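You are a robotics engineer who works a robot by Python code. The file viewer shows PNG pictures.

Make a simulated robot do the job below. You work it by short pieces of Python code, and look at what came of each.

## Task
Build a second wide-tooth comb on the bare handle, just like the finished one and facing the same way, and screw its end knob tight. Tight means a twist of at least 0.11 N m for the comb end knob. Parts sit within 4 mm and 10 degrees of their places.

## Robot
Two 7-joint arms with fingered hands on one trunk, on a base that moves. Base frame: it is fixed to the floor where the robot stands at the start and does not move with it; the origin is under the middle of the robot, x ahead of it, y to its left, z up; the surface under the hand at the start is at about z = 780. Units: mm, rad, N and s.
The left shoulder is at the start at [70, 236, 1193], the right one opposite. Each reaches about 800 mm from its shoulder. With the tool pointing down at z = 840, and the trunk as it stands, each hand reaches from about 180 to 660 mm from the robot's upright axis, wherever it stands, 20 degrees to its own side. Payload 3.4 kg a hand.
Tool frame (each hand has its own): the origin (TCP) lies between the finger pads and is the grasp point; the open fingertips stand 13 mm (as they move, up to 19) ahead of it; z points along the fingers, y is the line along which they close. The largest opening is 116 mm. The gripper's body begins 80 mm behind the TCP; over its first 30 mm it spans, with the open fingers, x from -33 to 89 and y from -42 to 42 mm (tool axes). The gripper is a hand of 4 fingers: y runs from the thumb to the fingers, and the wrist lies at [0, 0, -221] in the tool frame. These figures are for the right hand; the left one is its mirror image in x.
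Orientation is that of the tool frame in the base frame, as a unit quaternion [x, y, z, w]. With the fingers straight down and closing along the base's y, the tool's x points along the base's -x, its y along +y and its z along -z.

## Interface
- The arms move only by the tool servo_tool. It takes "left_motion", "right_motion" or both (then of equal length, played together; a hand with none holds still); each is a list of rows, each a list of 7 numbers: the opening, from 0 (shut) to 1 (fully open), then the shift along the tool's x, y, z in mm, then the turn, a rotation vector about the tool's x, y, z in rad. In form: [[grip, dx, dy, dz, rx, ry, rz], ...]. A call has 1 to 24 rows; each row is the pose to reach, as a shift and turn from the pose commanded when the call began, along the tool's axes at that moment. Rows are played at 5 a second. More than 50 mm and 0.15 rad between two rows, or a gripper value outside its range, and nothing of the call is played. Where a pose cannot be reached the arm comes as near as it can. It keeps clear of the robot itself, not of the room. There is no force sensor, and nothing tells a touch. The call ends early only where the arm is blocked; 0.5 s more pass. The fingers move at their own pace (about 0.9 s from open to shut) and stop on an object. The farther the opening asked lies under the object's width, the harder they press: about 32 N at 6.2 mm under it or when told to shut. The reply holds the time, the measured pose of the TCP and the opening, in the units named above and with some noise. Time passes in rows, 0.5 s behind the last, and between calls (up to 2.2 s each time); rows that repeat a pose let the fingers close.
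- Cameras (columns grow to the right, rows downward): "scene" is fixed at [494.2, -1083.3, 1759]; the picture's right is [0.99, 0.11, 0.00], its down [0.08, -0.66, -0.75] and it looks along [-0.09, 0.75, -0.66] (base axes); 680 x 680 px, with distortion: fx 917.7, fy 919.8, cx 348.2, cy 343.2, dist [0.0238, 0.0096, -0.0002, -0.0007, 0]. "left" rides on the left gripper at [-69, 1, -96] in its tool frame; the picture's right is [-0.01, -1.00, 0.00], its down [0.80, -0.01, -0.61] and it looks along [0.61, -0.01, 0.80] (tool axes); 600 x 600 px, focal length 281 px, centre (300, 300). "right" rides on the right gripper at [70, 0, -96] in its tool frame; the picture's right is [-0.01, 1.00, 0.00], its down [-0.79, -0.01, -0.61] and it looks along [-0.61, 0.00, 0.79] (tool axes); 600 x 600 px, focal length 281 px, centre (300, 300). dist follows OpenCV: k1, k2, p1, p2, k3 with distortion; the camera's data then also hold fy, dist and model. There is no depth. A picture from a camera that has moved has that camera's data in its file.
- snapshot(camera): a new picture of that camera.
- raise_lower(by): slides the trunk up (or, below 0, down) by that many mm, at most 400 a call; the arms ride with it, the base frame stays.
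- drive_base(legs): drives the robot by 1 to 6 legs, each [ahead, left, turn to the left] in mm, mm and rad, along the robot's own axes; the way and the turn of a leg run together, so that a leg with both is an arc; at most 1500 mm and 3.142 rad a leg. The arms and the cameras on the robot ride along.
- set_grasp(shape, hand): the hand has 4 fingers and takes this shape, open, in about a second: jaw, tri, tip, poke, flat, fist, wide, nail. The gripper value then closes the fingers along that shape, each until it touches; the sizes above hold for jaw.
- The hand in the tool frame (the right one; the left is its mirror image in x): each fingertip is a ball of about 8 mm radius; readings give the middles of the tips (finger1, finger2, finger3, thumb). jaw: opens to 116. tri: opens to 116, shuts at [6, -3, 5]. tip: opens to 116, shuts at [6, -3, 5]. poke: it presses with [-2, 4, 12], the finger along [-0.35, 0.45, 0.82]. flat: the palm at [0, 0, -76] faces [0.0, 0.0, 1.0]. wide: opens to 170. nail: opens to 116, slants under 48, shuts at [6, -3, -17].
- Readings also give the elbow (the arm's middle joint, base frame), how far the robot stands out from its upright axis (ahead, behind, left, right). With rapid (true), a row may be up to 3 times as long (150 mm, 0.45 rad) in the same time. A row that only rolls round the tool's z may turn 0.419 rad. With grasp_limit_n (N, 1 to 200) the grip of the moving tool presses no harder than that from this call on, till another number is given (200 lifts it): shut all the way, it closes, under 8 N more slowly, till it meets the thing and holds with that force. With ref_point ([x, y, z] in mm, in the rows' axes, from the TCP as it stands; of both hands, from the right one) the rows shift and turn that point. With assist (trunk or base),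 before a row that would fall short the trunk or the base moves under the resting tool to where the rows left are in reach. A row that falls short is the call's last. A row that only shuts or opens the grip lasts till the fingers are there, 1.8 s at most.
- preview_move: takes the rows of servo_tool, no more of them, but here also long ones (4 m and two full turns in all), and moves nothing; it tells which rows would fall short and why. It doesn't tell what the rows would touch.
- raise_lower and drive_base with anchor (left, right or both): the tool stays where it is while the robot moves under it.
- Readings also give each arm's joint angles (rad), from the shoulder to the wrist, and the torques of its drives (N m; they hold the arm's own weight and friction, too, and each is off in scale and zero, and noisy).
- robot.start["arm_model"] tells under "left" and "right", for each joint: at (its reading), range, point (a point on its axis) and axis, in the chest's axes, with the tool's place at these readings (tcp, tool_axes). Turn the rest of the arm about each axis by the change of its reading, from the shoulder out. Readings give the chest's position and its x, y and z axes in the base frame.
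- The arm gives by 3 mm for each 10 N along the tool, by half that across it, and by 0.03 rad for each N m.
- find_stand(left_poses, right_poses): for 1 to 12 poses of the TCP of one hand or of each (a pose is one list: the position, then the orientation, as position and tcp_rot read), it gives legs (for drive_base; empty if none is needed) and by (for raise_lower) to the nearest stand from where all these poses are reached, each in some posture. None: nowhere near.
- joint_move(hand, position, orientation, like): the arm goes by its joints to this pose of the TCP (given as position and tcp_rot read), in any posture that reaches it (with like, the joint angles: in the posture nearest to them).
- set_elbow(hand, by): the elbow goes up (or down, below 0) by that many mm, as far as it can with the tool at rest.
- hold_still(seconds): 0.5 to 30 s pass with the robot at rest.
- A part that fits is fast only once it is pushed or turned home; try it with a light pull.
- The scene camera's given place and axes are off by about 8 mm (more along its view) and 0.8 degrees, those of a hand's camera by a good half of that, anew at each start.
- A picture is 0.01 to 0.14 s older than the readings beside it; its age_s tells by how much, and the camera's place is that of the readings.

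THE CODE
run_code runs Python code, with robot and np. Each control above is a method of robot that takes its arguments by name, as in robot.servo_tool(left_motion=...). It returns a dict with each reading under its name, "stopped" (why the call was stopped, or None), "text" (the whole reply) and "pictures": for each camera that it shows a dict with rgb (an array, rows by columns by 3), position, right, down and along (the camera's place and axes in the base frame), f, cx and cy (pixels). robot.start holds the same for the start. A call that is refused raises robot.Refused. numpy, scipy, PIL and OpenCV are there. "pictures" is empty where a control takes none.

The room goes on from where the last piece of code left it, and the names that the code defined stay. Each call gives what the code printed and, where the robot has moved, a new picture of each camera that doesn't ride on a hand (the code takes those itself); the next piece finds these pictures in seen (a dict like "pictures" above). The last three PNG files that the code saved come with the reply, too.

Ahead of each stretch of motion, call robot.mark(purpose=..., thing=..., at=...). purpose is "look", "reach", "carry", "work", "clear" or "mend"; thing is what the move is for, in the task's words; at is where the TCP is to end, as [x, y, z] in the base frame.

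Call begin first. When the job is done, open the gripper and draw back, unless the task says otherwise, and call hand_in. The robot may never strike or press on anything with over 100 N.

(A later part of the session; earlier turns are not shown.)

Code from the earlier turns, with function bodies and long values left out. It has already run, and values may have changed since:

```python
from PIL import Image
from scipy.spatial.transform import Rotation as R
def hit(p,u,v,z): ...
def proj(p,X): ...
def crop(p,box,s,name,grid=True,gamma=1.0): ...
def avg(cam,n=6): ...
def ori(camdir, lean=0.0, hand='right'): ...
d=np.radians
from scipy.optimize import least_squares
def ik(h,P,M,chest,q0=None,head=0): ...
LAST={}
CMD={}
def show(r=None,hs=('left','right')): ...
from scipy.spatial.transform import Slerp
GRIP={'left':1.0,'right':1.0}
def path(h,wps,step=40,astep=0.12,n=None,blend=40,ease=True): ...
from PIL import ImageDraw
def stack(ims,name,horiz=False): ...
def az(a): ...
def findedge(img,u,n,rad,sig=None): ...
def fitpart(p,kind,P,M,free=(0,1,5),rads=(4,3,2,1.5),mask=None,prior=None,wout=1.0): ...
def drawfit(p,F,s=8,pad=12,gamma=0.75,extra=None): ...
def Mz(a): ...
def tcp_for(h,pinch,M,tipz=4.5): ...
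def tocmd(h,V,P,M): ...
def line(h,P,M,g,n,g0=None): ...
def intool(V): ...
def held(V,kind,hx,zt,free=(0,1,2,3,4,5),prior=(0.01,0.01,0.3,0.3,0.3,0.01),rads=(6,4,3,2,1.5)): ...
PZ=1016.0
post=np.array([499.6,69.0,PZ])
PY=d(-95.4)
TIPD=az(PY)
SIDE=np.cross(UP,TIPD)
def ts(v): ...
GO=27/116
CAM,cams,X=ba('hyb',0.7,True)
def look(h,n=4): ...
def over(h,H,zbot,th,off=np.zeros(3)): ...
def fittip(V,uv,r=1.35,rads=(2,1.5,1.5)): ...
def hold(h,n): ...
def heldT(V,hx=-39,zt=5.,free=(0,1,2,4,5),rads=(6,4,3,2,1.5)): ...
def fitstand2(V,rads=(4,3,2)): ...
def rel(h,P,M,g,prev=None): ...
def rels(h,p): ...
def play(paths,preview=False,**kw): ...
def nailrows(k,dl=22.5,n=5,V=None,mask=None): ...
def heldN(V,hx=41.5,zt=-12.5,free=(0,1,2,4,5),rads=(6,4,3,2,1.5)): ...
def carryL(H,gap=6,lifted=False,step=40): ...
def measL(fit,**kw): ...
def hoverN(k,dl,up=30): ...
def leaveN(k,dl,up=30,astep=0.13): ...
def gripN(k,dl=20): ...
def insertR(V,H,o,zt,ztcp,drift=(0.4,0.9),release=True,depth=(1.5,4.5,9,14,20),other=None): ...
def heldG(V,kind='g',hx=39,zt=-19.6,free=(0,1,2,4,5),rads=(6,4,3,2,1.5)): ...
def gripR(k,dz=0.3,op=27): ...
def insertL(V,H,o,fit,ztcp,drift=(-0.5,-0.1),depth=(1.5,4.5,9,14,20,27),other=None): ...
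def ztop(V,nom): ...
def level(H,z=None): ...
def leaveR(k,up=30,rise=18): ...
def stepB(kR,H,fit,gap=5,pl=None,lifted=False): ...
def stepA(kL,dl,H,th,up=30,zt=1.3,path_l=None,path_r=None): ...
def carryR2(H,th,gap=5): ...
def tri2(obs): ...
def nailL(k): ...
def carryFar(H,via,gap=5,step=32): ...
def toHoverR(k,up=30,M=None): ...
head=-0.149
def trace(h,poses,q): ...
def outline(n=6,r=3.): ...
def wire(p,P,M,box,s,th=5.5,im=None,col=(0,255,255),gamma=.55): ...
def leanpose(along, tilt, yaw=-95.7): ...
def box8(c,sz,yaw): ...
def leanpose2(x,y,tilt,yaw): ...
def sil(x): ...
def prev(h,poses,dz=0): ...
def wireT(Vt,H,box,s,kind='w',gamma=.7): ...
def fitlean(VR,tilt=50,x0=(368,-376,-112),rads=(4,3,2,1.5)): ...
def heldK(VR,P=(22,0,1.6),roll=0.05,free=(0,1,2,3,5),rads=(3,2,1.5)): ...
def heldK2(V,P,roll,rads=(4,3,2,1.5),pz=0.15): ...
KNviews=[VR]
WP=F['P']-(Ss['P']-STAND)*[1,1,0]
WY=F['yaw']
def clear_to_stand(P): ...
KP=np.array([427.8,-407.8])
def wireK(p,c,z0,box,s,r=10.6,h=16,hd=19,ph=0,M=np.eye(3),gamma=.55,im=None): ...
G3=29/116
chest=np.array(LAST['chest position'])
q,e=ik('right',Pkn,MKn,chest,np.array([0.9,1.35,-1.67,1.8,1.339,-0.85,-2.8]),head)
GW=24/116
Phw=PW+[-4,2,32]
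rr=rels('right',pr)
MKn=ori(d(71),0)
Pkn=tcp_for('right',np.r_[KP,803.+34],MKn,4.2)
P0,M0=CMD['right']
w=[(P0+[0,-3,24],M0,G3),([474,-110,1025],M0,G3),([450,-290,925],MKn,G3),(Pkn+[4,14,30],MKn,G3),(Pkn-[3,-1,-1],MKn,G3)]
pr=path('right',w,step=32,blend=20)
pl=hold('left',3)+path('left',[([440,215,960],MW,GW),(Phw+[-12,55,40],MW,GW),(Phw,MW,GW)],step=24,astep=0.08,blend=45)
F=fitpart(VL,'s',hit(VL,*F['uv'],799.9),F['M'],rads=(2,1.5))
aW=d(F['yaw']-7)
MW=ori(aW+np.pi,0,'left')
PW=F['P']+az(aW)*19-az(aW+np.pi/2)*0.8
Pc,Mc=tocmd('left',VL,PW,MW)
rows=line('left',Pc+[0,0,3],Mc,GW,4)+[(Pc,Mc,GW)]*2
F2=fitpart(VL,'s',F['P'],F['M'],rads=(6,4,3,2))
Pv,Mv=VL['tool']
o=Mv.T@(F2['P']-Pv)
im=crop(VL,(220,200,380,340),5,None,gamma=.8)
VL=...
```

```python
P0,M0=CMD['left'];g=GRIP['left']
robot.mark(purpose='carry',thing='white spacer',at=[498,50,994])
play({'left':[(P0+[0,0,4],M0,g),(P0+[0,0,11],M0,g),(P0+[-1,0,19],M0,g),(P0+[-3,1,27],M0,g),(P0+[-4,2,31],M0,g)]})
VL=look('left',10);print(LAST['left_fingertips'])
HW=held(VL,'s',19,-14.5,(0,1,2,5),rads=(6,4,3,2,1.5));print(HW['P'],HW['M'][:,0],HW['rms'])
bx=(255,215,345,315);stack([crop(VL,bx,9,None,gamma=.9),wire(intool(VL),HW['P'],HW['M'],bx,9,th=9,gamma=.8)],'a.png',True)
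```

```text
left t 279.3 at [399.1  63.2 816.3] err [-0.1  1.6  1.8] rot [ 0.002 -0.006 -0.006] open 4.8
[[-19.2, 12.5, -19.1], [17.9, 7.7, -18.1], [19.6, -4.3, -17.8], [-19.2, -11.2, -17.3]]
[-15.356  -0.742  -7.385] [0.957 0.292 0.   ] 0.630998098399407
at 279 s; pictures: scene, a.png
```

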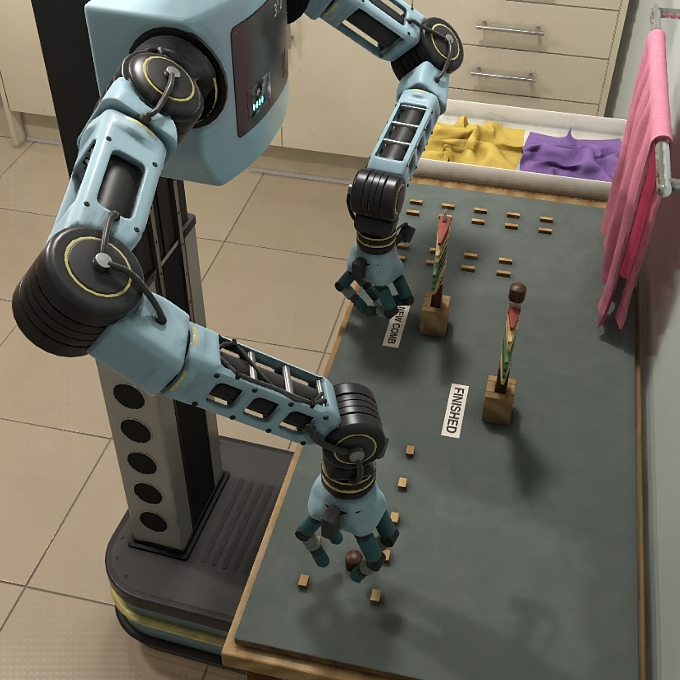

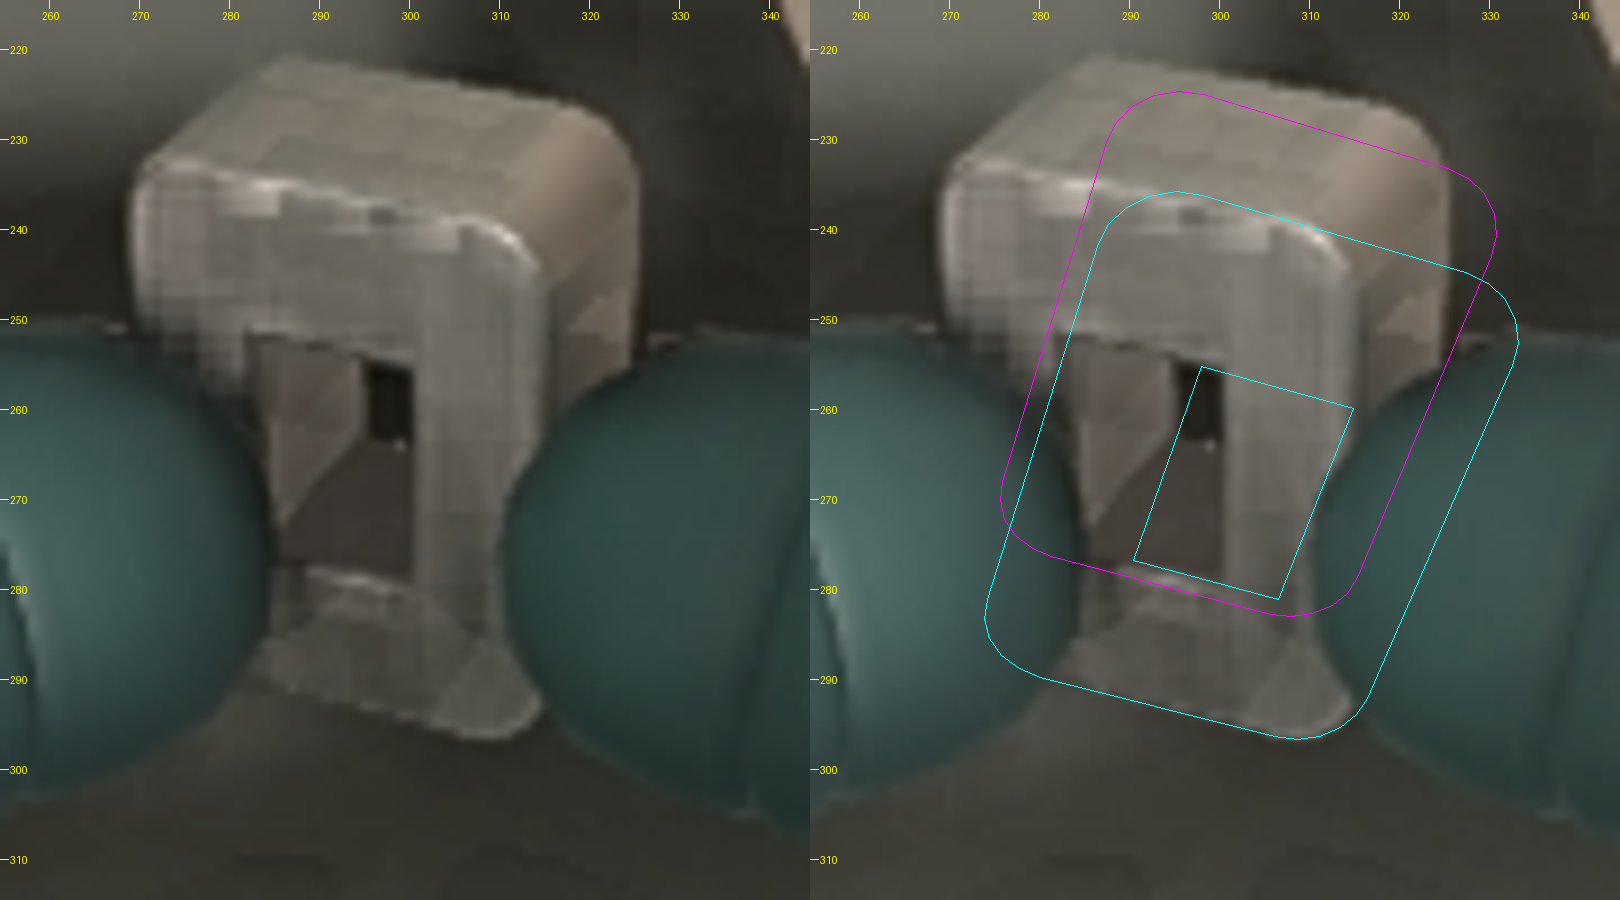

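```python
MB=np.array([[1,0,0],[0,-1,0],[0,0,-1.]])
def edgeset(th=9,roll_sign=1):
    # points on the edges that show: (x,y,z, tangent) in the part's frame
    E=[]
    def add(a,b,n,w=1):
        a,b=np.array(a,float),np.array(b,float);t=(b-a)/np.linalg.norm(b-a)
        for s in np.linspace(0,1,n): E.append(np.r_[a+s*(b-a),t,w])
    add((-11,-4.5,0),(-11,4.5,0),8);add((11,-3,0),(11,4.5,0),6);add((-11,-4.5,-th),(-11,4.5,-th),8)
    add((-8,8,0),(-2,8,0),6);add((-8,-8,0),(-5.5,-8,0),4);add((-8,8,-th),(-3,8,-th),5)
    add((-4.5,-2,0),(-4.5,2,0),5,.7);add((-3.5,2.95,0),(3.5,2.95,0),7,.7);add((-3.5,-2.95,0),(-2.5,-2.95,0),2,.5)
    return np.array(E)
def fitedges(Vt,P,M,E,rads=(3,2,1.5,1.5)):
    img=np.sqrt(Vt['rgb'].astype(float)*255);x=np.zeros(6)
    pose=lambda x:(P+x[:3],M@R.from_rotvec(x[3:]/20).as_matrix())
    for rad in rads:
        Pp,Mp=pose(x);W=Pp+E[:,:3]@Mp.T;u=proj(Vt,W);t=proj(Vt,W+.2*E[:,3:6]@Mp.T)-u;t/=np.linalg.norm(t,axis=1)[:,None];n=np.stack([t[:,1],-t[:,0]],1)
        off,st=findedge(img,u,n,rad);e=u+off[:,None]*n;w=np.clip(st/8,0,1)*E[:,6]
        def f(x):
            Pp,Mp=pose(x);return np.r_[w*np.sum((proj(Vt,Pp+E[:,:3]@Mp.T)-e)*n,1),x*[.02,.02,.15,.05,.05,.02]]
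        x=least_squares(f,x,loss='soft_l1',f_scale=.4).x
    Pp,Mp=pose(x);res=np.sum((proj(Vt,Pp+E[:,:3]@Mp.T)-e)*n,1)
    return dict(P=Pp,M=Mp,uv=proj(Vt,Pp)[0],rms=float(np.sqrt(np.sum(w*np.minimum(res**2,2))/w.sum())),eul=R.from_matrix(MB.T@Mp).as_euler('ZYX',degrees=True))
Vt=intool(VL)
X=np.array([(-4.5,-2.95,0),(-4.5,2.95,0),(4.5,2.95,0),(4.5,-2.95,-9),(-11,-5,0),(-11,5,0),(-11,-5,-9),(-11,5,-9),(11,5,0)]);U=np.array([(282,251.3),(300.7,255.3),(300.7,280),(295,263.5),(275,233),(308,239.5),(287,221),(317,226.5),(307,296.5)])
wt=np.array([[1,1]]*4+[[.2,1]]*5)
s=least_squares(lambda x:(wt*(proj(Vt,x[:3]+X@(MB@R.from_rotvec(x[3:]).as_matrix()).T)-U)).ravel(),[-19,2,-13,0.4,0,0]);print(s.x,np.abs(s.fun).max())
EW=edgeset();HW=fitedges(Vt,s.x[:3],MB@R.from_rotvec(s.x[3:]).as_matrix(),EW);print(HW)
for tip in(LAST['left_fingertips'][0],LAST['left_fingertips'][3]):
    print('ball in the part frame',HW['M'].T@(np.array(tip)-HW['P']),'nail tip',HW['M'].T@(np.array([tip[0],tip[1]-4*np.sign(tip[1]),-7])-HW['P']))
wire(Vt,HW['P'],HW['M'],bx,9,th=9,gamma=.8).save('a.png')
```

```text
[-18.779   2.789 -11.803   0.403   0.034   0.007] 1.251069794101113
{'P': array([-18.609,   2.729, -11.229]), 'M': array([[ 0.999, -0.014,  0.04 ],
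       [-0.03 , -0.905,  0.424],
       [ 0.03 , -0.425, -0.905]]), 'uv': array([292.061, 266.029]), 'rms': 0.5105753866486359, 'eul': array([ 1.716,  1.707, 25.181])}
ball in the part frame [-1.117 -5.486 11.244] nail tip [-0.637 -7.013 -1.399]
ball in the part frame [-0.354 15.195 -0.444] nail tip [-0.167  7.195 -8.063]
at 279 s; pictures: a.png
```

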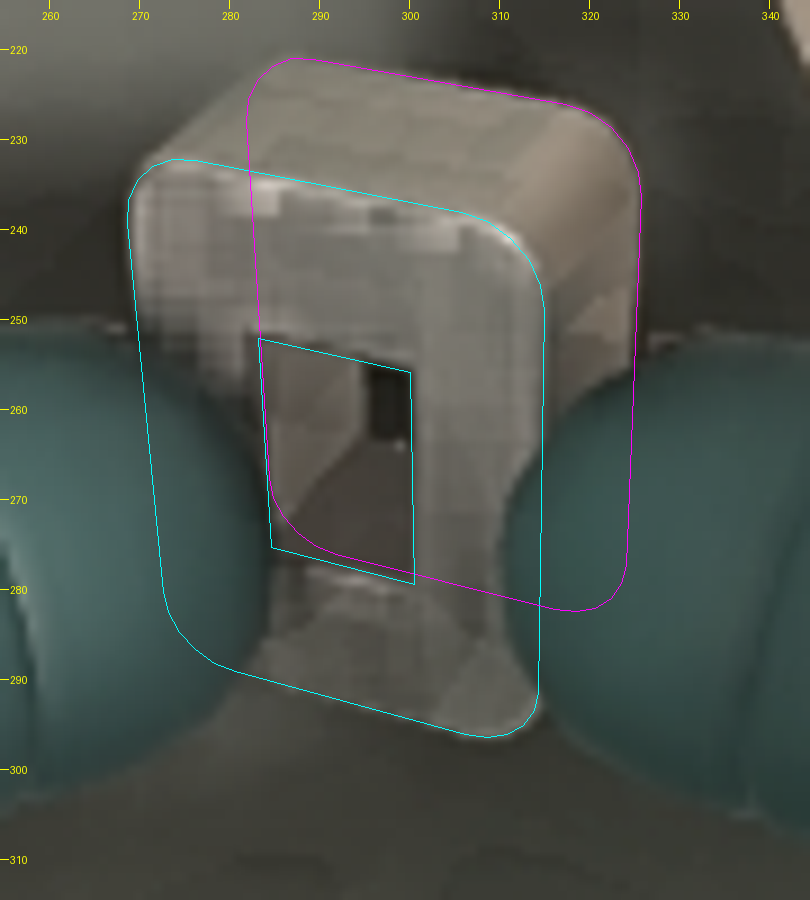

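```python
Sref=avg('scene',24);crop(Sref,(430,200,460,235),24,'a.png',gamma=.8)
Pt,Mt=over('left',HW,PZ+17,9,off=np.array([-1.5,0,0]));P0,M0=CMD['left'];g=GRIP['left'];print(Pt,Mt.round(2))
Mu=ori(d(80),0,'left');Mh_=Slerp([0,1],R.from_matrix([Mu,Mt]))(0.65).as_matrix()
pl=path('left',[([398,62,990],Mu,g),([438,54,Pt[2]+12],Mh_,g),(Pt+[-12,0,4],Mt,g),(Pt,Mt,g)],step=19,astep=0.06,blend=35)
print(len(pl));play({'left':pl},preview=True);prev('left',[(p,m) for p,m,g in pl[2::3]+pl[-1:]]+[(Pt-[0,0,32],Mt)])
print(cams['sc'] if not isinstance(cams['sc'],dict) else {k:v for k,v in cams['sc'].items() if k!='rgb'})
```

```text
[ 494.048   49.118 1031.423] [[-0.11 -0.9  -0.43]
 [-0.99  0.11  0.01]
 [ 0.04  0.42 -0.9 ]]
19
every row is in reach
every row is in reach
{'position': array([  497.724, -1082.934,  1758.195]), 'right': array([0.991, 0.13 , 0.013]), 'down': array([ 0.096, -0.654, -0.75 ]), 'along': array([-0.089,  0.745, -0.661]), 'f': 917.7, 'cx': 348.2, 'cy': 343.2, 'fy': 919.8, 'dist': array([ 0.024,  0.01 , -0.   , -0.001,  0.   ]), 'model': 'radial', 'age_s': 0.04}
at 279 s; pictures: scene, a.png
```

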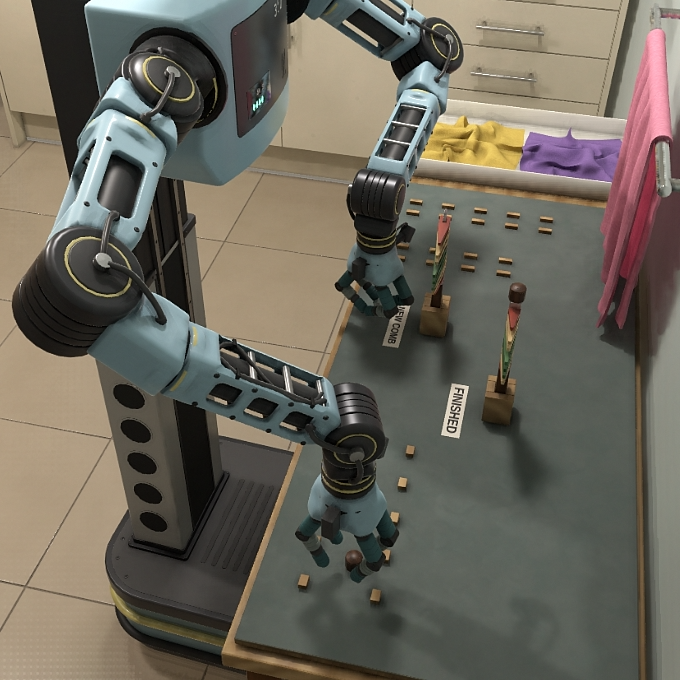

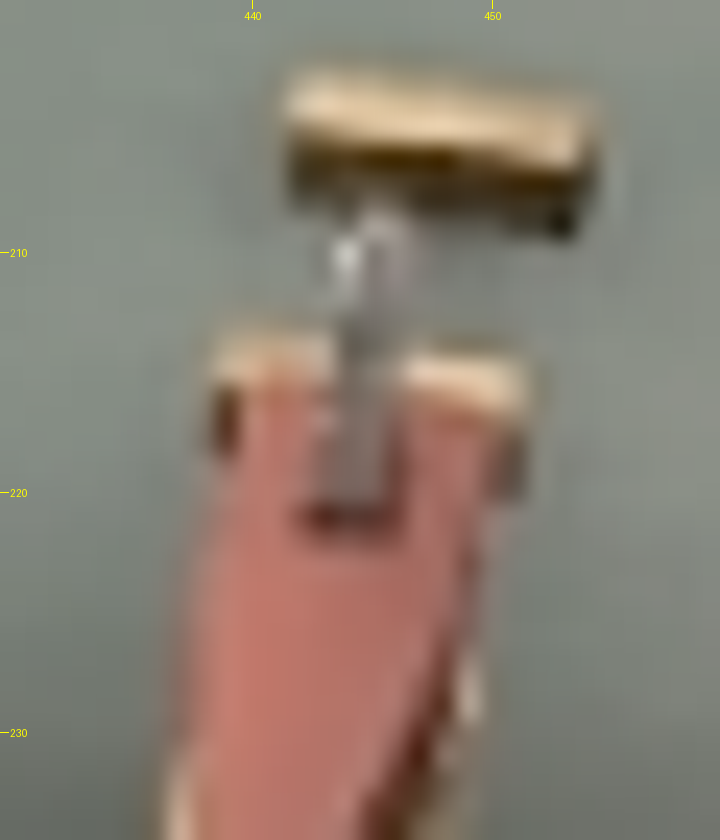

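```python
play({'left':pl})
def dots(im,U,box,s,col=(255,0,0),r=1.5):
    dr=ImageDraw.Draw(im)
    for q in U:
        x,y=(q-box[:2]+0.5)*s;dr.ellipse([x-r,y-r,x+r,y+r],fill=col)
    return im
def circ(c,z,r,n=14): return np.array([np.r_[c[:2],z]+r*az(a) for a in np.linspace(0,2*np.pi,n,endpoint=False)])
VL=look('left',12);H=fitedges(intool(VL),HW['P'],HW['M'],EW,rads=(4,3,2,1.5));print(H['P'],H['eul'],H['rms']);show(hs=('left',))
bx=(255,150,395,310);im=wire(intool(VL),H['P'],H['M'],bx,6,th=9,gamma=.75)
dots(im,proj(VL,np.vstack([circ(post,PZ,1.4),circ(post,1005,2.3)])),bx,6)
stack([crop(VL,bx,6,None,gamma=.75),im],'a.png',True)
S=avg('scene',16);crop(S,(425,175,465,235),14,'b.png',gamma=.8)
```

```text
left t 283.6 at [ 494.4   50.5 1033.5] err [0.4 1.4 2.1] rot [-0.    -0.002  0.002] open 3.4
[-18.615   3.375 -10.313] [-1.933  1.79  24.627] 0.2814083893876597
t 283.6 stopped None
  left [494.4, 50.5, 1033.5] [-0.649, 0.729, 0.148, -0.159] open 3.4 tips [[-19.2, 12.5, -19.1], [17.9, 7.7, -18.1], [19.6, -4.3, -17.8], [-19.4, -10.3, -18.1]]
     q [1.237, 0.487, -1.335, 1.731, -1.415, 1.782, 1.297] tq [13.09, -0.29, 4.86, 1.72, 0.19, -0.07, -0.04] elbow [489.3, 336.6, 1206.4]
at 284 s; pictures: scene, a.png, b.png
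```

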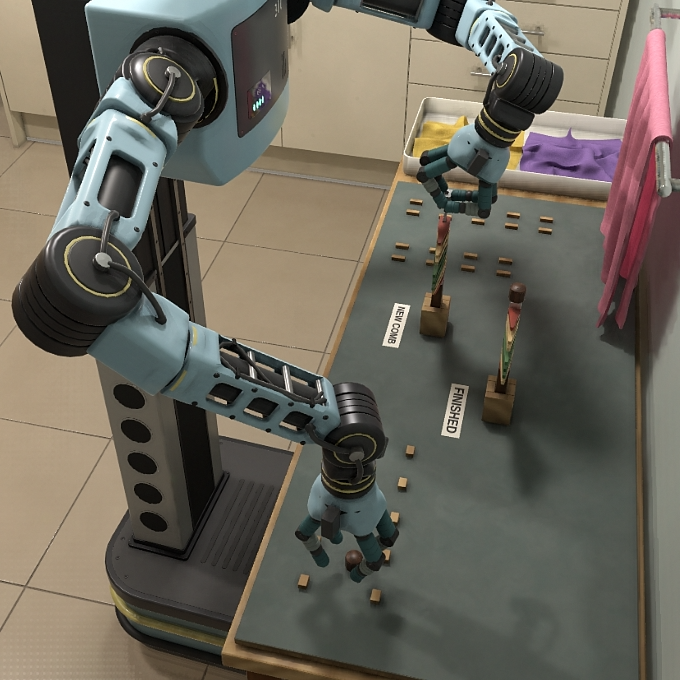

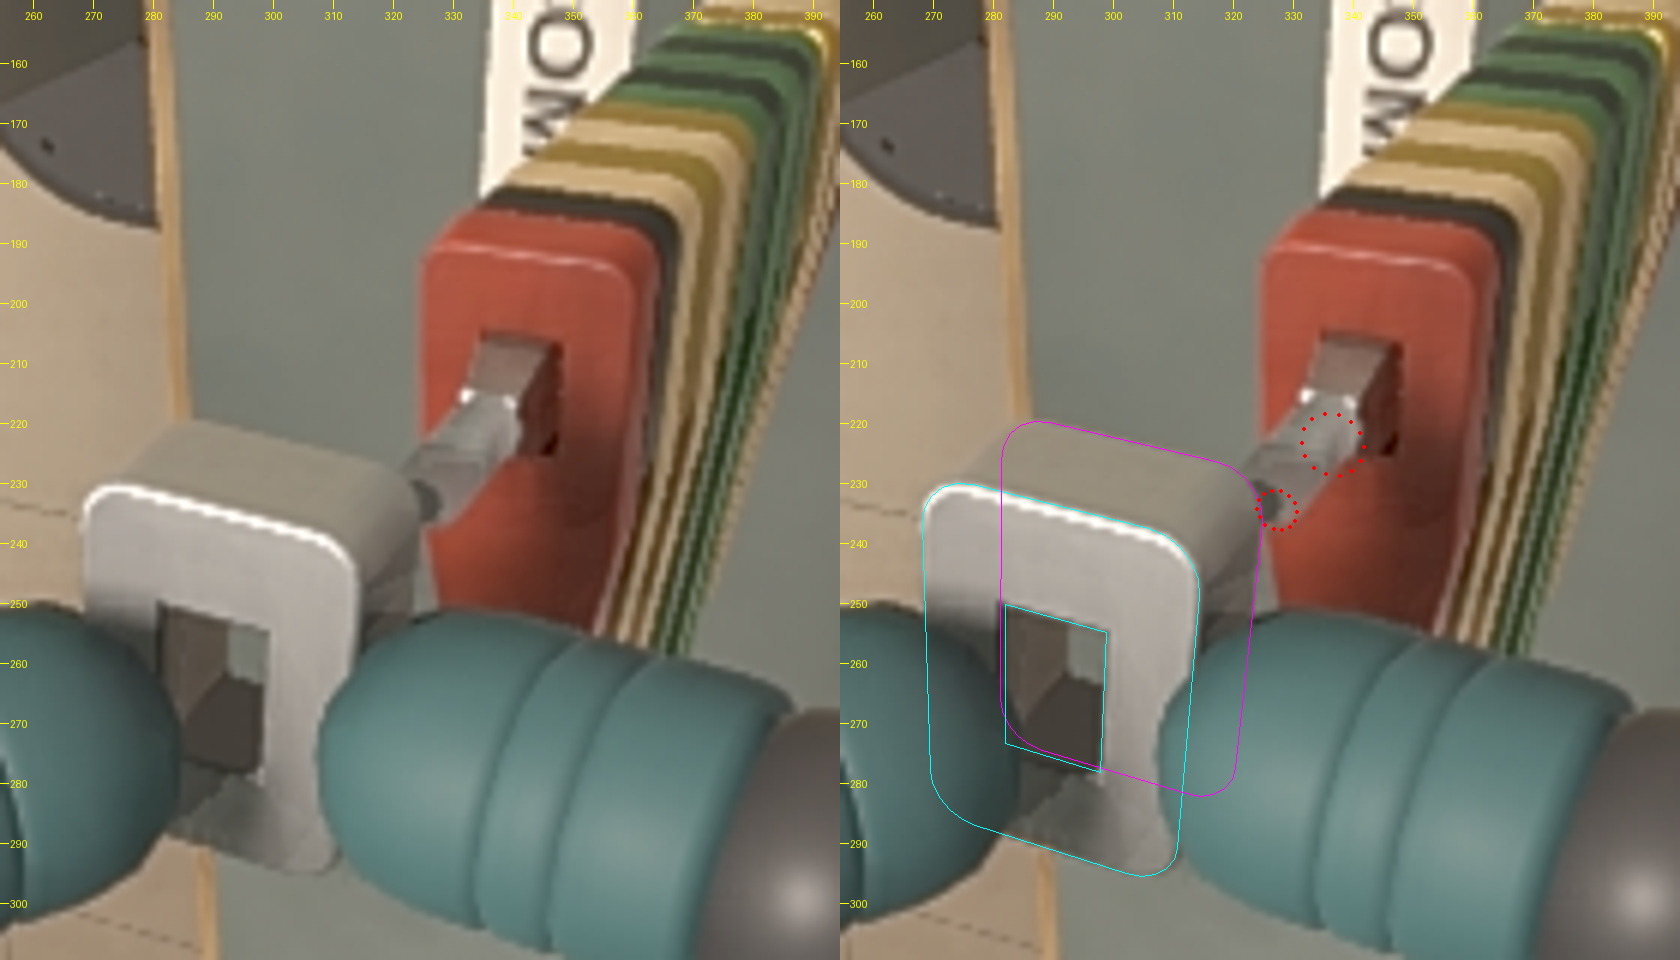

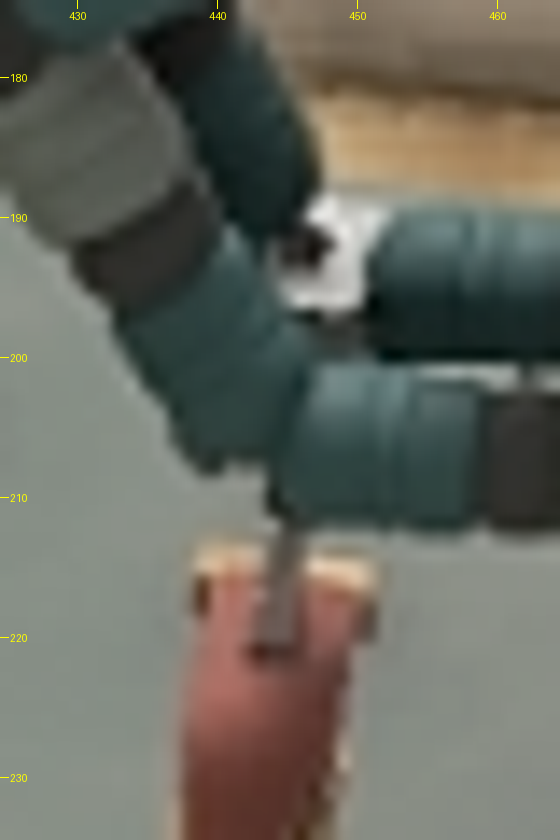

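```python
Pv,Mv=VL['tool'];top=Pv+Mv@H['P'];Mp=Mv@H['M'];bot=top-9*Mp[:,2];print('top',top,'bot',bot,'yaw',np.degrees(np.arctan2(Mp[1,0],Mp[0,0])),'normal',Mp[:,2])
G=fittip(VL,(324.6,233.0),rads=(1.5,1.5));print('tip',G['P'],G['uv'],G['r'],'bottom off',ts(bot-G['P']))
Mr=Mz(PY)@R.from_rotvec([0,d(10),0]).as_matrix();msk=lambda m:(m[:,0]<16)&~((m[:,4]>0)&(m[:,0]>-4)&(m[:,1]<2))&~((m[:,1]<-5)&(m[:,0]>0))
FR=fitpart(VL,'r',np.r_[G['P'][:2],998],Mr,free=(0,1,2,5),rads=(4,3,2,1.5),mask=msk);print('red',FR['P'],FR['yaw'],FR['rms'])
sc=dict(cams['sc']);sc['rgb']=Sref['rgb'];ut=proj(sc,np.r_[post[:2],PZ])[0];print(ut,proj(sc,np.r_[post[:2],998])[0])
sc['cx']+=445.1-ut[0];sc['cy']+=208.8-ut[1];SC=sc;sc2=dict(sc);sc2['rgb']=S['rgb']
sh=np.r_[post[:2],PZ]-G['P'];b=(434,180,460,232)
stack([drawfit(VL,FR,7),wire(sc,FR['P']+sh,FR['M'],b,16,th=6,gamma=.8),wire(sc2,top+sh,Mp,b,16,th=9,gamma=.8)],'a.png',True)
```

```text
top [ 496.773   70.224 1042.957] bot [ 496.691   69.996 1033.961] yaw -98.6822577133639 normal [0.009 0.025 1.   ]
tip [ 498.402   69.501 1016.   ] [324.447 233.119] 1.4558724276934496 bottom off [-0.33 -1.75 17.96]
red [498.173  68.17  994.339] -95.23786504453106 0.5041945032882788
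[444.786 209.295] [443.771 219.614]
at 284 s; pictures: a.png
```

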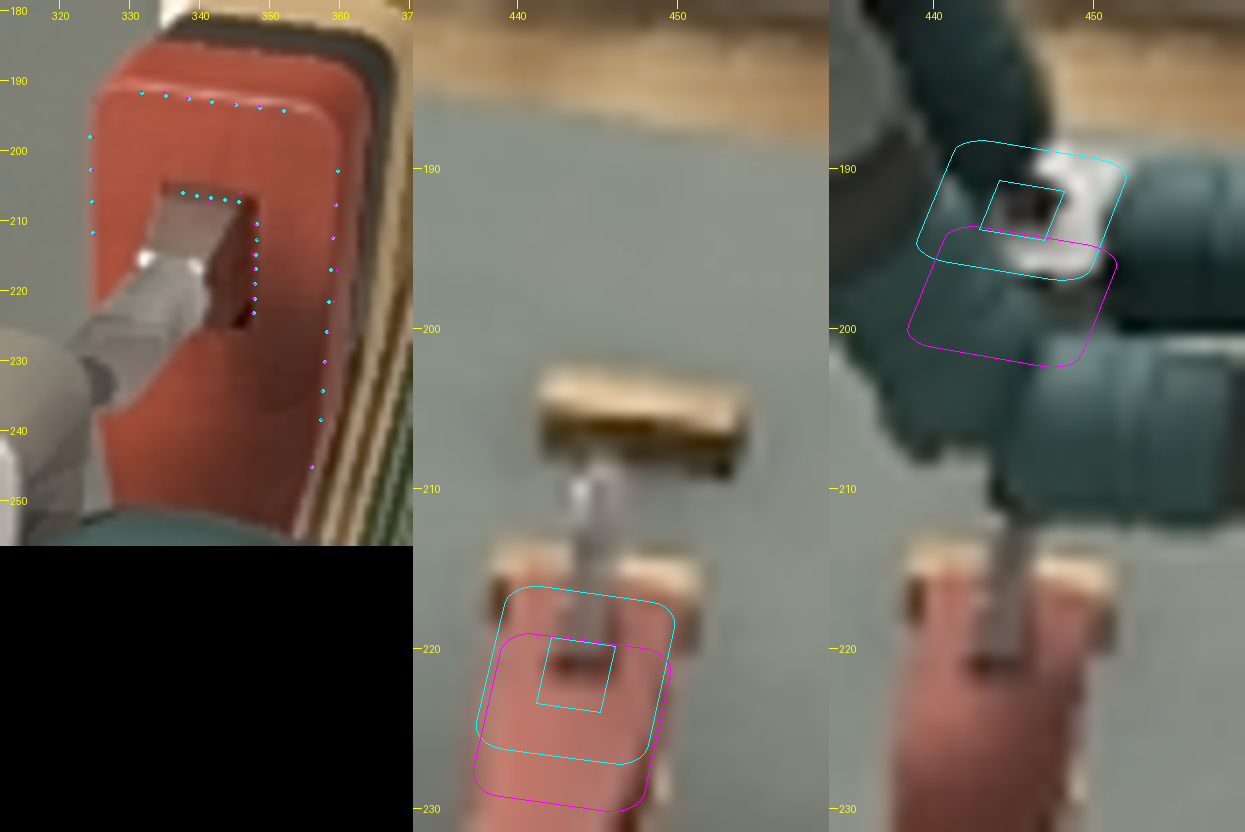

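```python
def fitred(V,P,rads=(4,3,2,1.5)): return fitpart(V,'r',np.r_[P[:2],997.3],Mr,free=(0,1,5),rads=rads,mask=msk)
FR=fitred(VL,G['P']);RT=G['P']-FR['P'];print('red',FR['P'],FR['rms'],'tip from red',RT)
def aimL(VL,H,tip,gap,turn=1.0,gain=0.9):
    P0,M0=CMD['left'];Pv,Mv=VL['tool'];Mp=Mv@H['M'];hb=Mv@H['P']-9*Mp[:,2]
    rv=R.from_matrix(Mz(PY)@Mp.T).as_rotvec()*turn*np.array([0.6,0.6,1]);Rr=R.from_rotvec(rv).as_matrix();e=Pv+hb-tip
    return P0-e*[gain,gain,0]-[0,0,e[2]-gap]+hb-Rr@hb,Rr@M0
P1,M1=aimL(VL,H,G['P'],2.5);g=GRIP['left']
play({'left':[(P1+[0,0,z],M1,g) for z in(12,6.5,2,0,0)]})
def measW(H,n=10):
    VL=look('left',n);H=fitedges(intool(VL),H['P'],H['M'],EW,rads=(3,2,1.5));FR=fitred(VL,G['P'],rads=(6,4,3,2,1.5))
    Pv,Mv=VL['tool'];top=Pv+Mv@H['P'];Mp=Mv@H['M'];bot=top-9*Mp[:,2];tip=FR['P']+RT
    print('held',H['P'],H['eul'],'rms %.2f'%H['rms'],'| red',FR['P'],'rms %.2f'%FR['rms'],'| bottom off',ts(bot-tip),'yaw %.1f'%np.degrees(np.arctan2(Mp[1,0],Mp[0,0])))
    bx=(260,175,375,310);im=wire(intool(VL),H['P'],H['M'],bx,6,th=9,gamma=.75);dots(im,FR['u'],bx,6,(0,255,0));dots(im,proj(VL,circ(tip,PZ,1.4)),bx,6)
    S=avg('scene',12);sc2=dict(SC);sc2['rgb']=S['rgb']
    stack([im,wire(sc2,top+np.r_[post[:2],PZ]-tip,Mp,(434,186,460,232),17,th=9,gamma=.8)],'a.png',True);return VL,H,tip
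VL,H,tip=measW(H)
```

```text
red [499.043  69.115 997.243] 0.513729370015173 tip from red [-0.641  0.386 18.757]
left t 284.8 at [ 497.5   49.2 1015.5] err [ 0.8  0.7 -0.2] rot [ 0.003  0.001 -0.005] open 3.4
held [-18.679   3.326 -10.449] [-1.618  1.501 24.673] rms 0.30 | red [499.827  68.669 997.177] rms 0.46 | bottom off [0.62 0.58 1.67] yaw -95.2
at 285 s; pictures: scene, a.png
```

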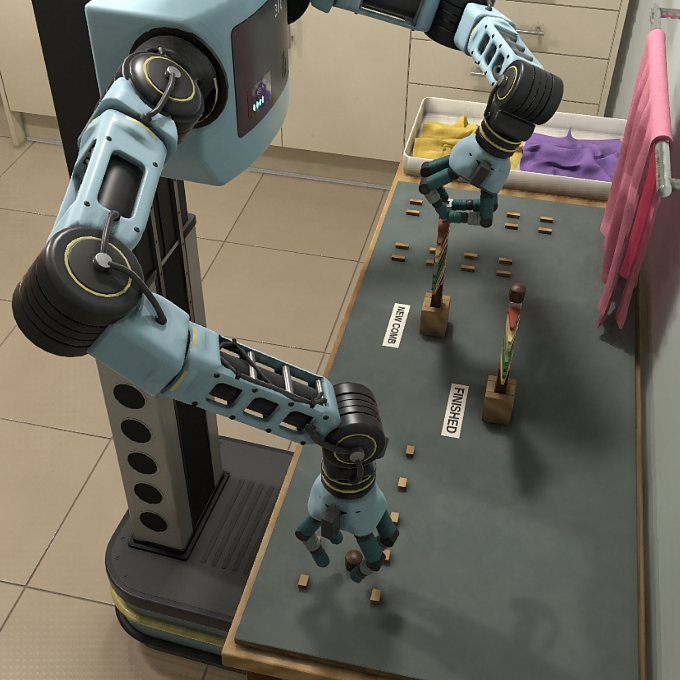

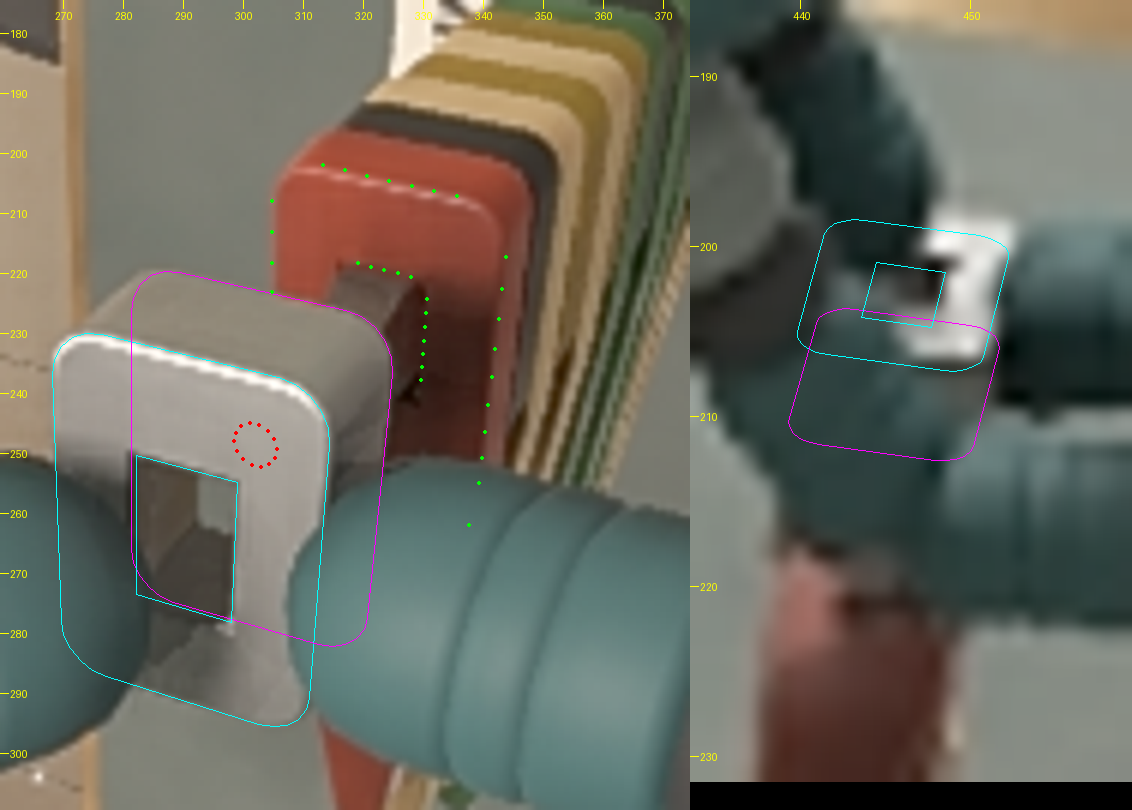

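```python
P0,M0=CMD['left'];g=GRIP['left'];P1=P0-0.5*TIPD-0.7*SIDE
play({'left':[(P1-[0,0,z],M0,g) for z in(0,0.5,1.8,3.2,4.2)]})
VL,H,tip=measW(H)
```

```text
left t 286.1 at [ 496.5   50.8 1013.5] err [0.5 1.7 2. ] rot [ 0.003  0.001 -0.005] open 3.4
held [-18.688   3.315 -10.451] [-1.565  1.554 24.661] rms 0.26 | red [499.687  68.775 997.194] rms 0.58 | bottom off [-0.25 -0.69 -1.3 ] yaw -95.2
at 286 s; pictures: scene, a.png
```

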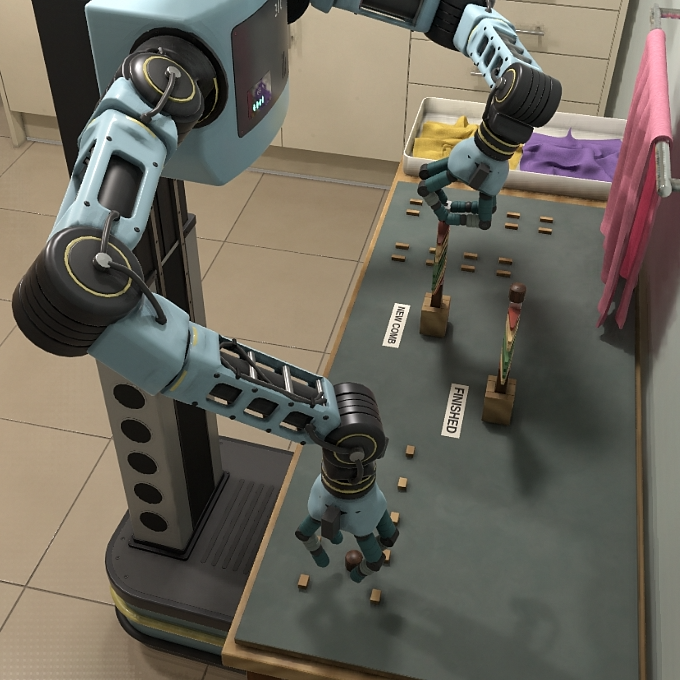

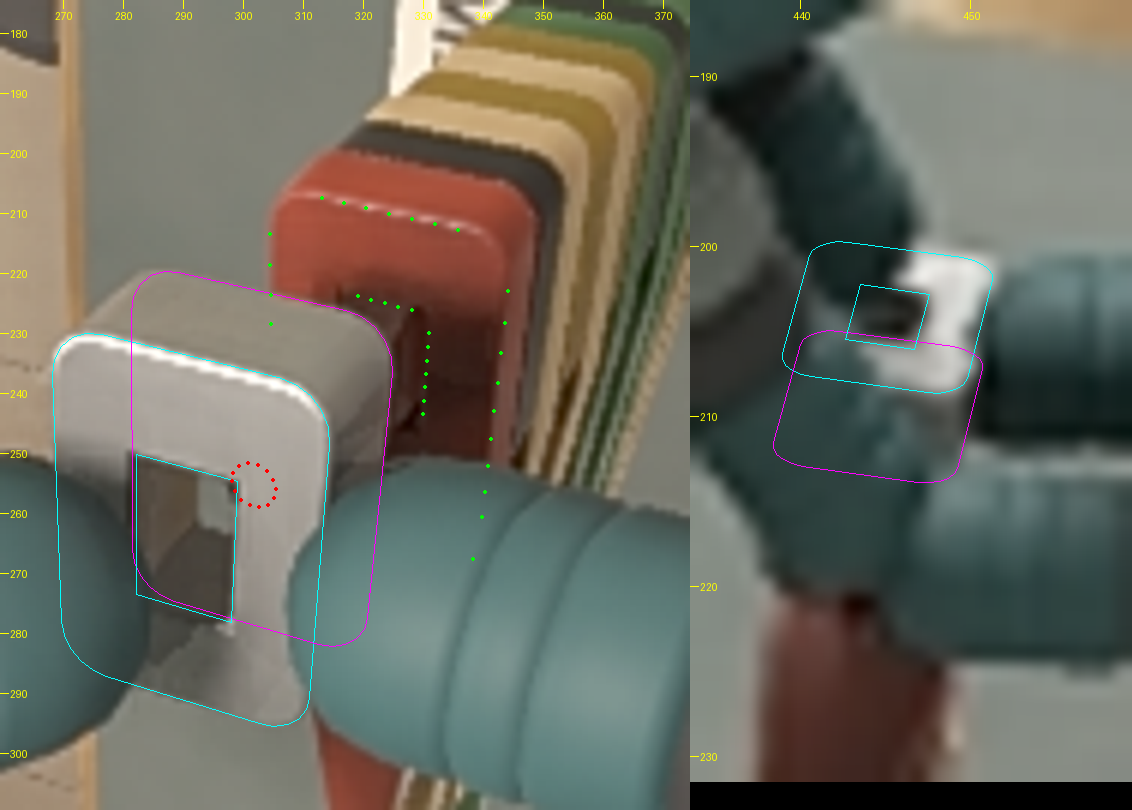

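```python
P0,M0=CMD['left'];g=GRIP['left'];P1=P0+0.25*SIDE
play({'left':[(P1-[0,0,z],M0,g) for z in(1,2,3)]})
H0=H;VL,H,tip=measW(H)
```

```text
left t 287.2 at [ 497.7   49.3 1009.5] err [1.4 0.2 1. ] rot [ 0.003  0.001 -0.005] open 3.4
held [-18.757   3.318 -10.588] [-1.583  1.703 25.177] rms 0.24 | red [499.869  68.922 997.223] rms 0.46 | bottom off [ 0.33  0.33 -4.95] yaw -95.3
at 288 s; pictures: scene, a.png
```

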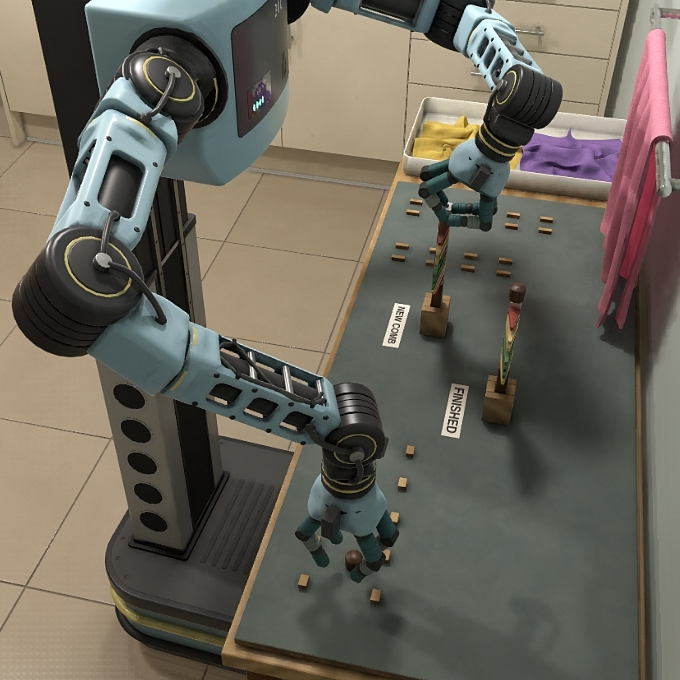

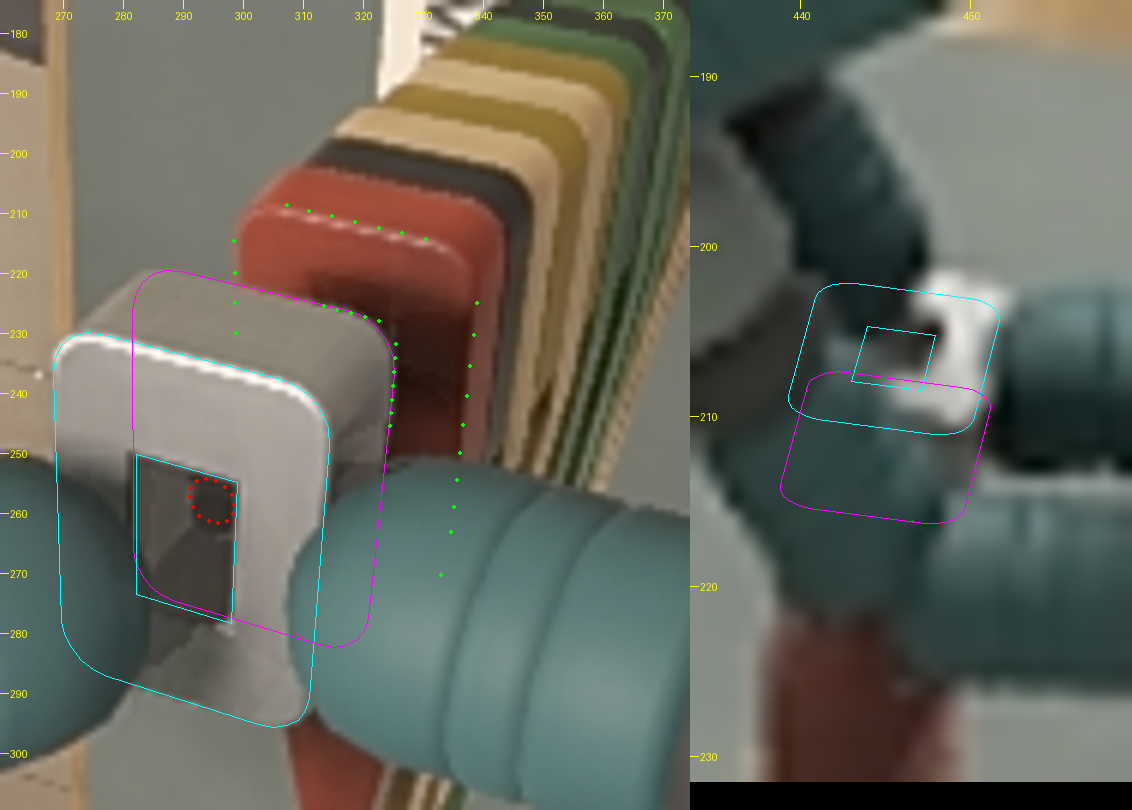

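```python
def knobedges(p,O,M,r,h,ph):
    """visible edges: the whole top rim and the bottom rim on the faces that look at the camera"""
    a=np.arange(11)*np.pi/5+ph;c=M.T@(p['position']-O);E=[]
    for i in range(10):
        am=a[i]+np.pi/10;n=az(am);vis=(c-n*r*0.951)@n/np.linalg.norm(c)
        for s in(0.25,0.5,0.75): E.append((i,s,1,vis))
        if vis>0.1:
            for s in(0.25,0.5,0.75): E.append((i,s,0,vis))
    return np.array(E)
def knobpts(E,O,M,r,h,ph):
    a0=E[:,0]*np.pi/5+ph;a1=a0+np.pi/5;A=np.c_[np.cos(a0),np.sin(a0),0*a0]*r;B=np.c_[np.cos(a1),np.sin(a1),0*a0]*r
    return O+(A+(B-A)*E[:,1:2]+np.c_[0*a0,0*a0,E[:,2]*h])@M.T,(B-A)@M.T
def fitknob(p,O,M,ph,r=11.2,h=18,free=(0,1,6),rads=(5,3,2,1.5),mask=None,prior=None):
    """x: dx,dy,dz,rx,ry(about the middle),unused,phase,r,h"""
    img=np.sqrt(p['rgb'].astype(float)*255);x=np.zeros(len(free));O=np.array(O,float)
    def pose(x):
        v=np.zeros(9);v[list(free)]=x;Mn=M@R.from_rotvec([v[3]/12,v[4]/12,0]).as_matrix()
        return O+M@v[:3]+M[:,2]*12-Mn[:,2]*12,Mn,r+v[7],h+v[8],ph+v[6]/11
    for rad in rads:
        ps=pose(x);E=knobedges(p,*ps)
        if mask is not None: E=E[mask(E,proj(p,knobpts(E,*ps)[0]))]
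        W,T=knobpts(E,*ps);u=proj(p,W);t=proj(p,W+.03*T)-u;t/=np.linalg.norm(t,axis=1)[:,None];n=np.stack([t[:,1],-t[:,0]],1)
        off,st=findedge(img,u,n,rad);e=u+off[:,None]*n;w=np.clip(st/8,0,1)
        x=least_squares(lambda x:np.r_[w*np.sum((proj(p,knobpts(E,*pose(x))[0])-e)*n,1),x*(0.02 if prior is None else np.array(prior))],x,loss='soft_l1',f_scale=.4).x
    ps=pose(x);u=proj(p,knobpts(E,*ps)[0]);res=np.sum((u-e)*n,1)
    return dict(O=ps[0],M=ps[1],r=ps[2],h=ps[3],ph=ps[4],u=u,e=e,w=w,rms=float(np.sqrt(np.sum(w*np.minimum(res**2,2))/w.sum())))
VR=look('right',12);ims=[]
for p in KNviews+[VR]:
    K=fitknob(p,np.r_[KP,791.2],np.eye(3),d(7),free=(0,1,6,7,8),rads=(8,6,4,3,2,1.5));print(K['O'],'r %.2f h %.2f ph %.1f rms %.2f'%(K['r'],K['h'],np.degrees(K['ph']),K['rms']));ims.append(drawfit(p,K,6,gamma=.55))
stack(ims,'a.png',True)
```

```text
[ 428.195 -406.18   791.2  ] r 10.75 h 18.44 ph 7.3 rms 0.39
[ 427.67  -407.742  791.2  ] r 10.73 h 18.37 ph 6.9 rms 0.43
[ 428.089 -406.636  791.2  ] r 10.82 h 18.64 ph 7.0 rms 0.21
at 288 s; pictures: a.png
```

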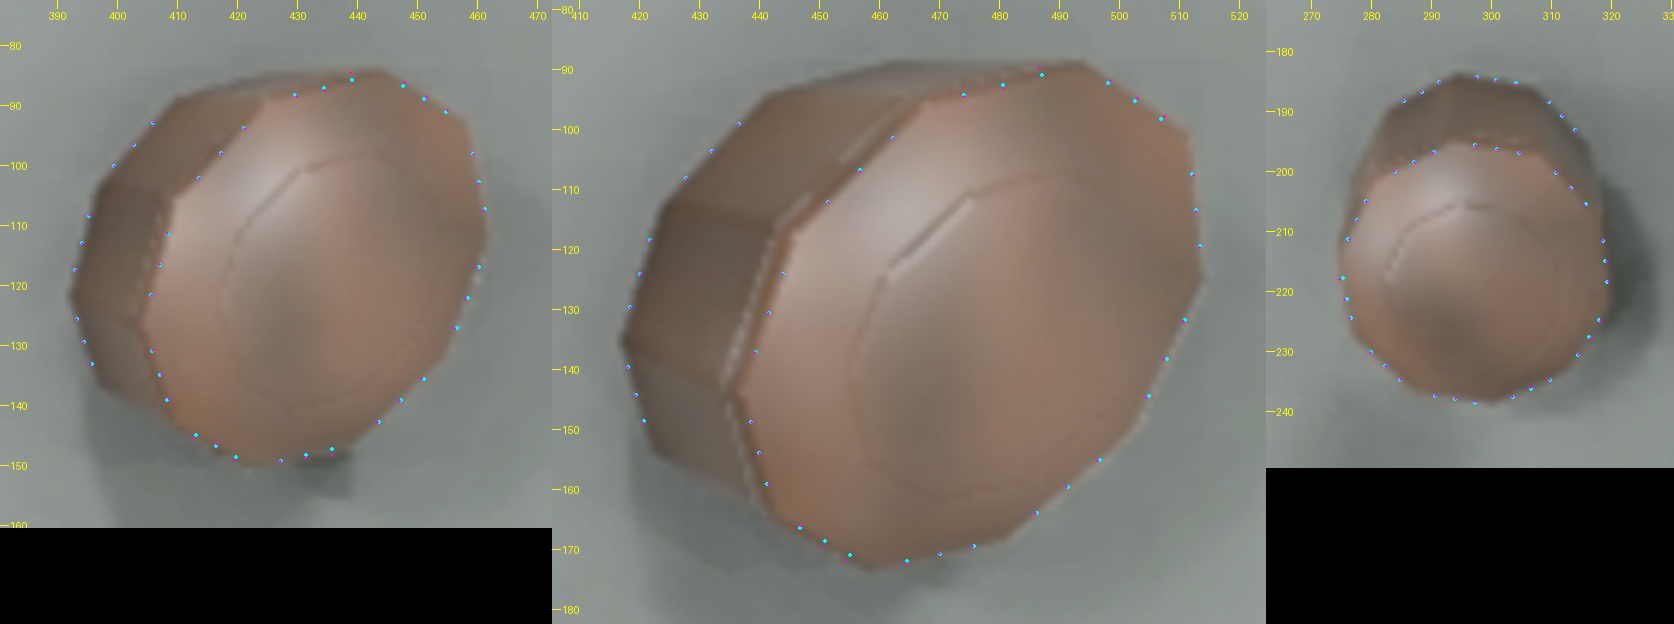

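```python
KR,KH=10.8,18.5;KO=K['O'];KPH=K['ph']
MKn=ori(KPH+d(72),0);Pk=tcp_for('right',np.r_[KO[:2],802.7],MKn,4.2);Pc,Mc=tocmd('right',VR,Pk,MKn)
rr=line('right',Pc+[0,0,3],Mc,G3,5)+[(Pc,Mc,G3)]
P0,M0=CMD['left'];g=GRIP['left'];P1=P0-0.2*SIDE-0.2*TIPD
rl=[(P1-[0,0,z],M0,g) for z in(1.5,3.5,5.5,7.3,8,8)]+[(P1-[0,0,8],M0,GO)]
play({'left':rl,'right':rr})
VL=look('left',10);S=avg('scene',12);VR=look('right',8)
K=fitknob(VR,KO,np.eye(3),KPH,KR,KH,rads=(6,4,3,2,1.5));Pv,Mv=VR['tool'];print('knob in tool',Mv.T@(K['O']-Pv),K['rms'],np.degrees(K['ph']),LAST['right_fingertips'])
stack([crop(VL,(245,185,375,315),6,None,gamma=.75),crop(S,(425,190,470,245),14,None,gamma=.8)],'a.png',True);drawfit(VR,K,7,pad=25,gamma=.55).save('b.png')
```

```text
left t 290.7 at [ 497.4   49.  1000.7] err [ 1.3 -0.3  0.2] rot [ 0.003  0.001 -0.005] open 27.0
right t 290.7 at [ 425.4 -424.9  804.6] err [ 3.3 -0.8 -2. ] rot [0.003 0.001 0.005] open 30.4
knob in tool [18.642 -1.123 13.61 ] 0.37496063133469315 6.048951591428579 [[18.8, 21.2, 3.9], [-19.6, 23.3, 3.7], [-17.9, -23.2, 3.7], [18.0, -21.9, 4.7]]
at 291 s; pictures: scene, a.png, b.png
```

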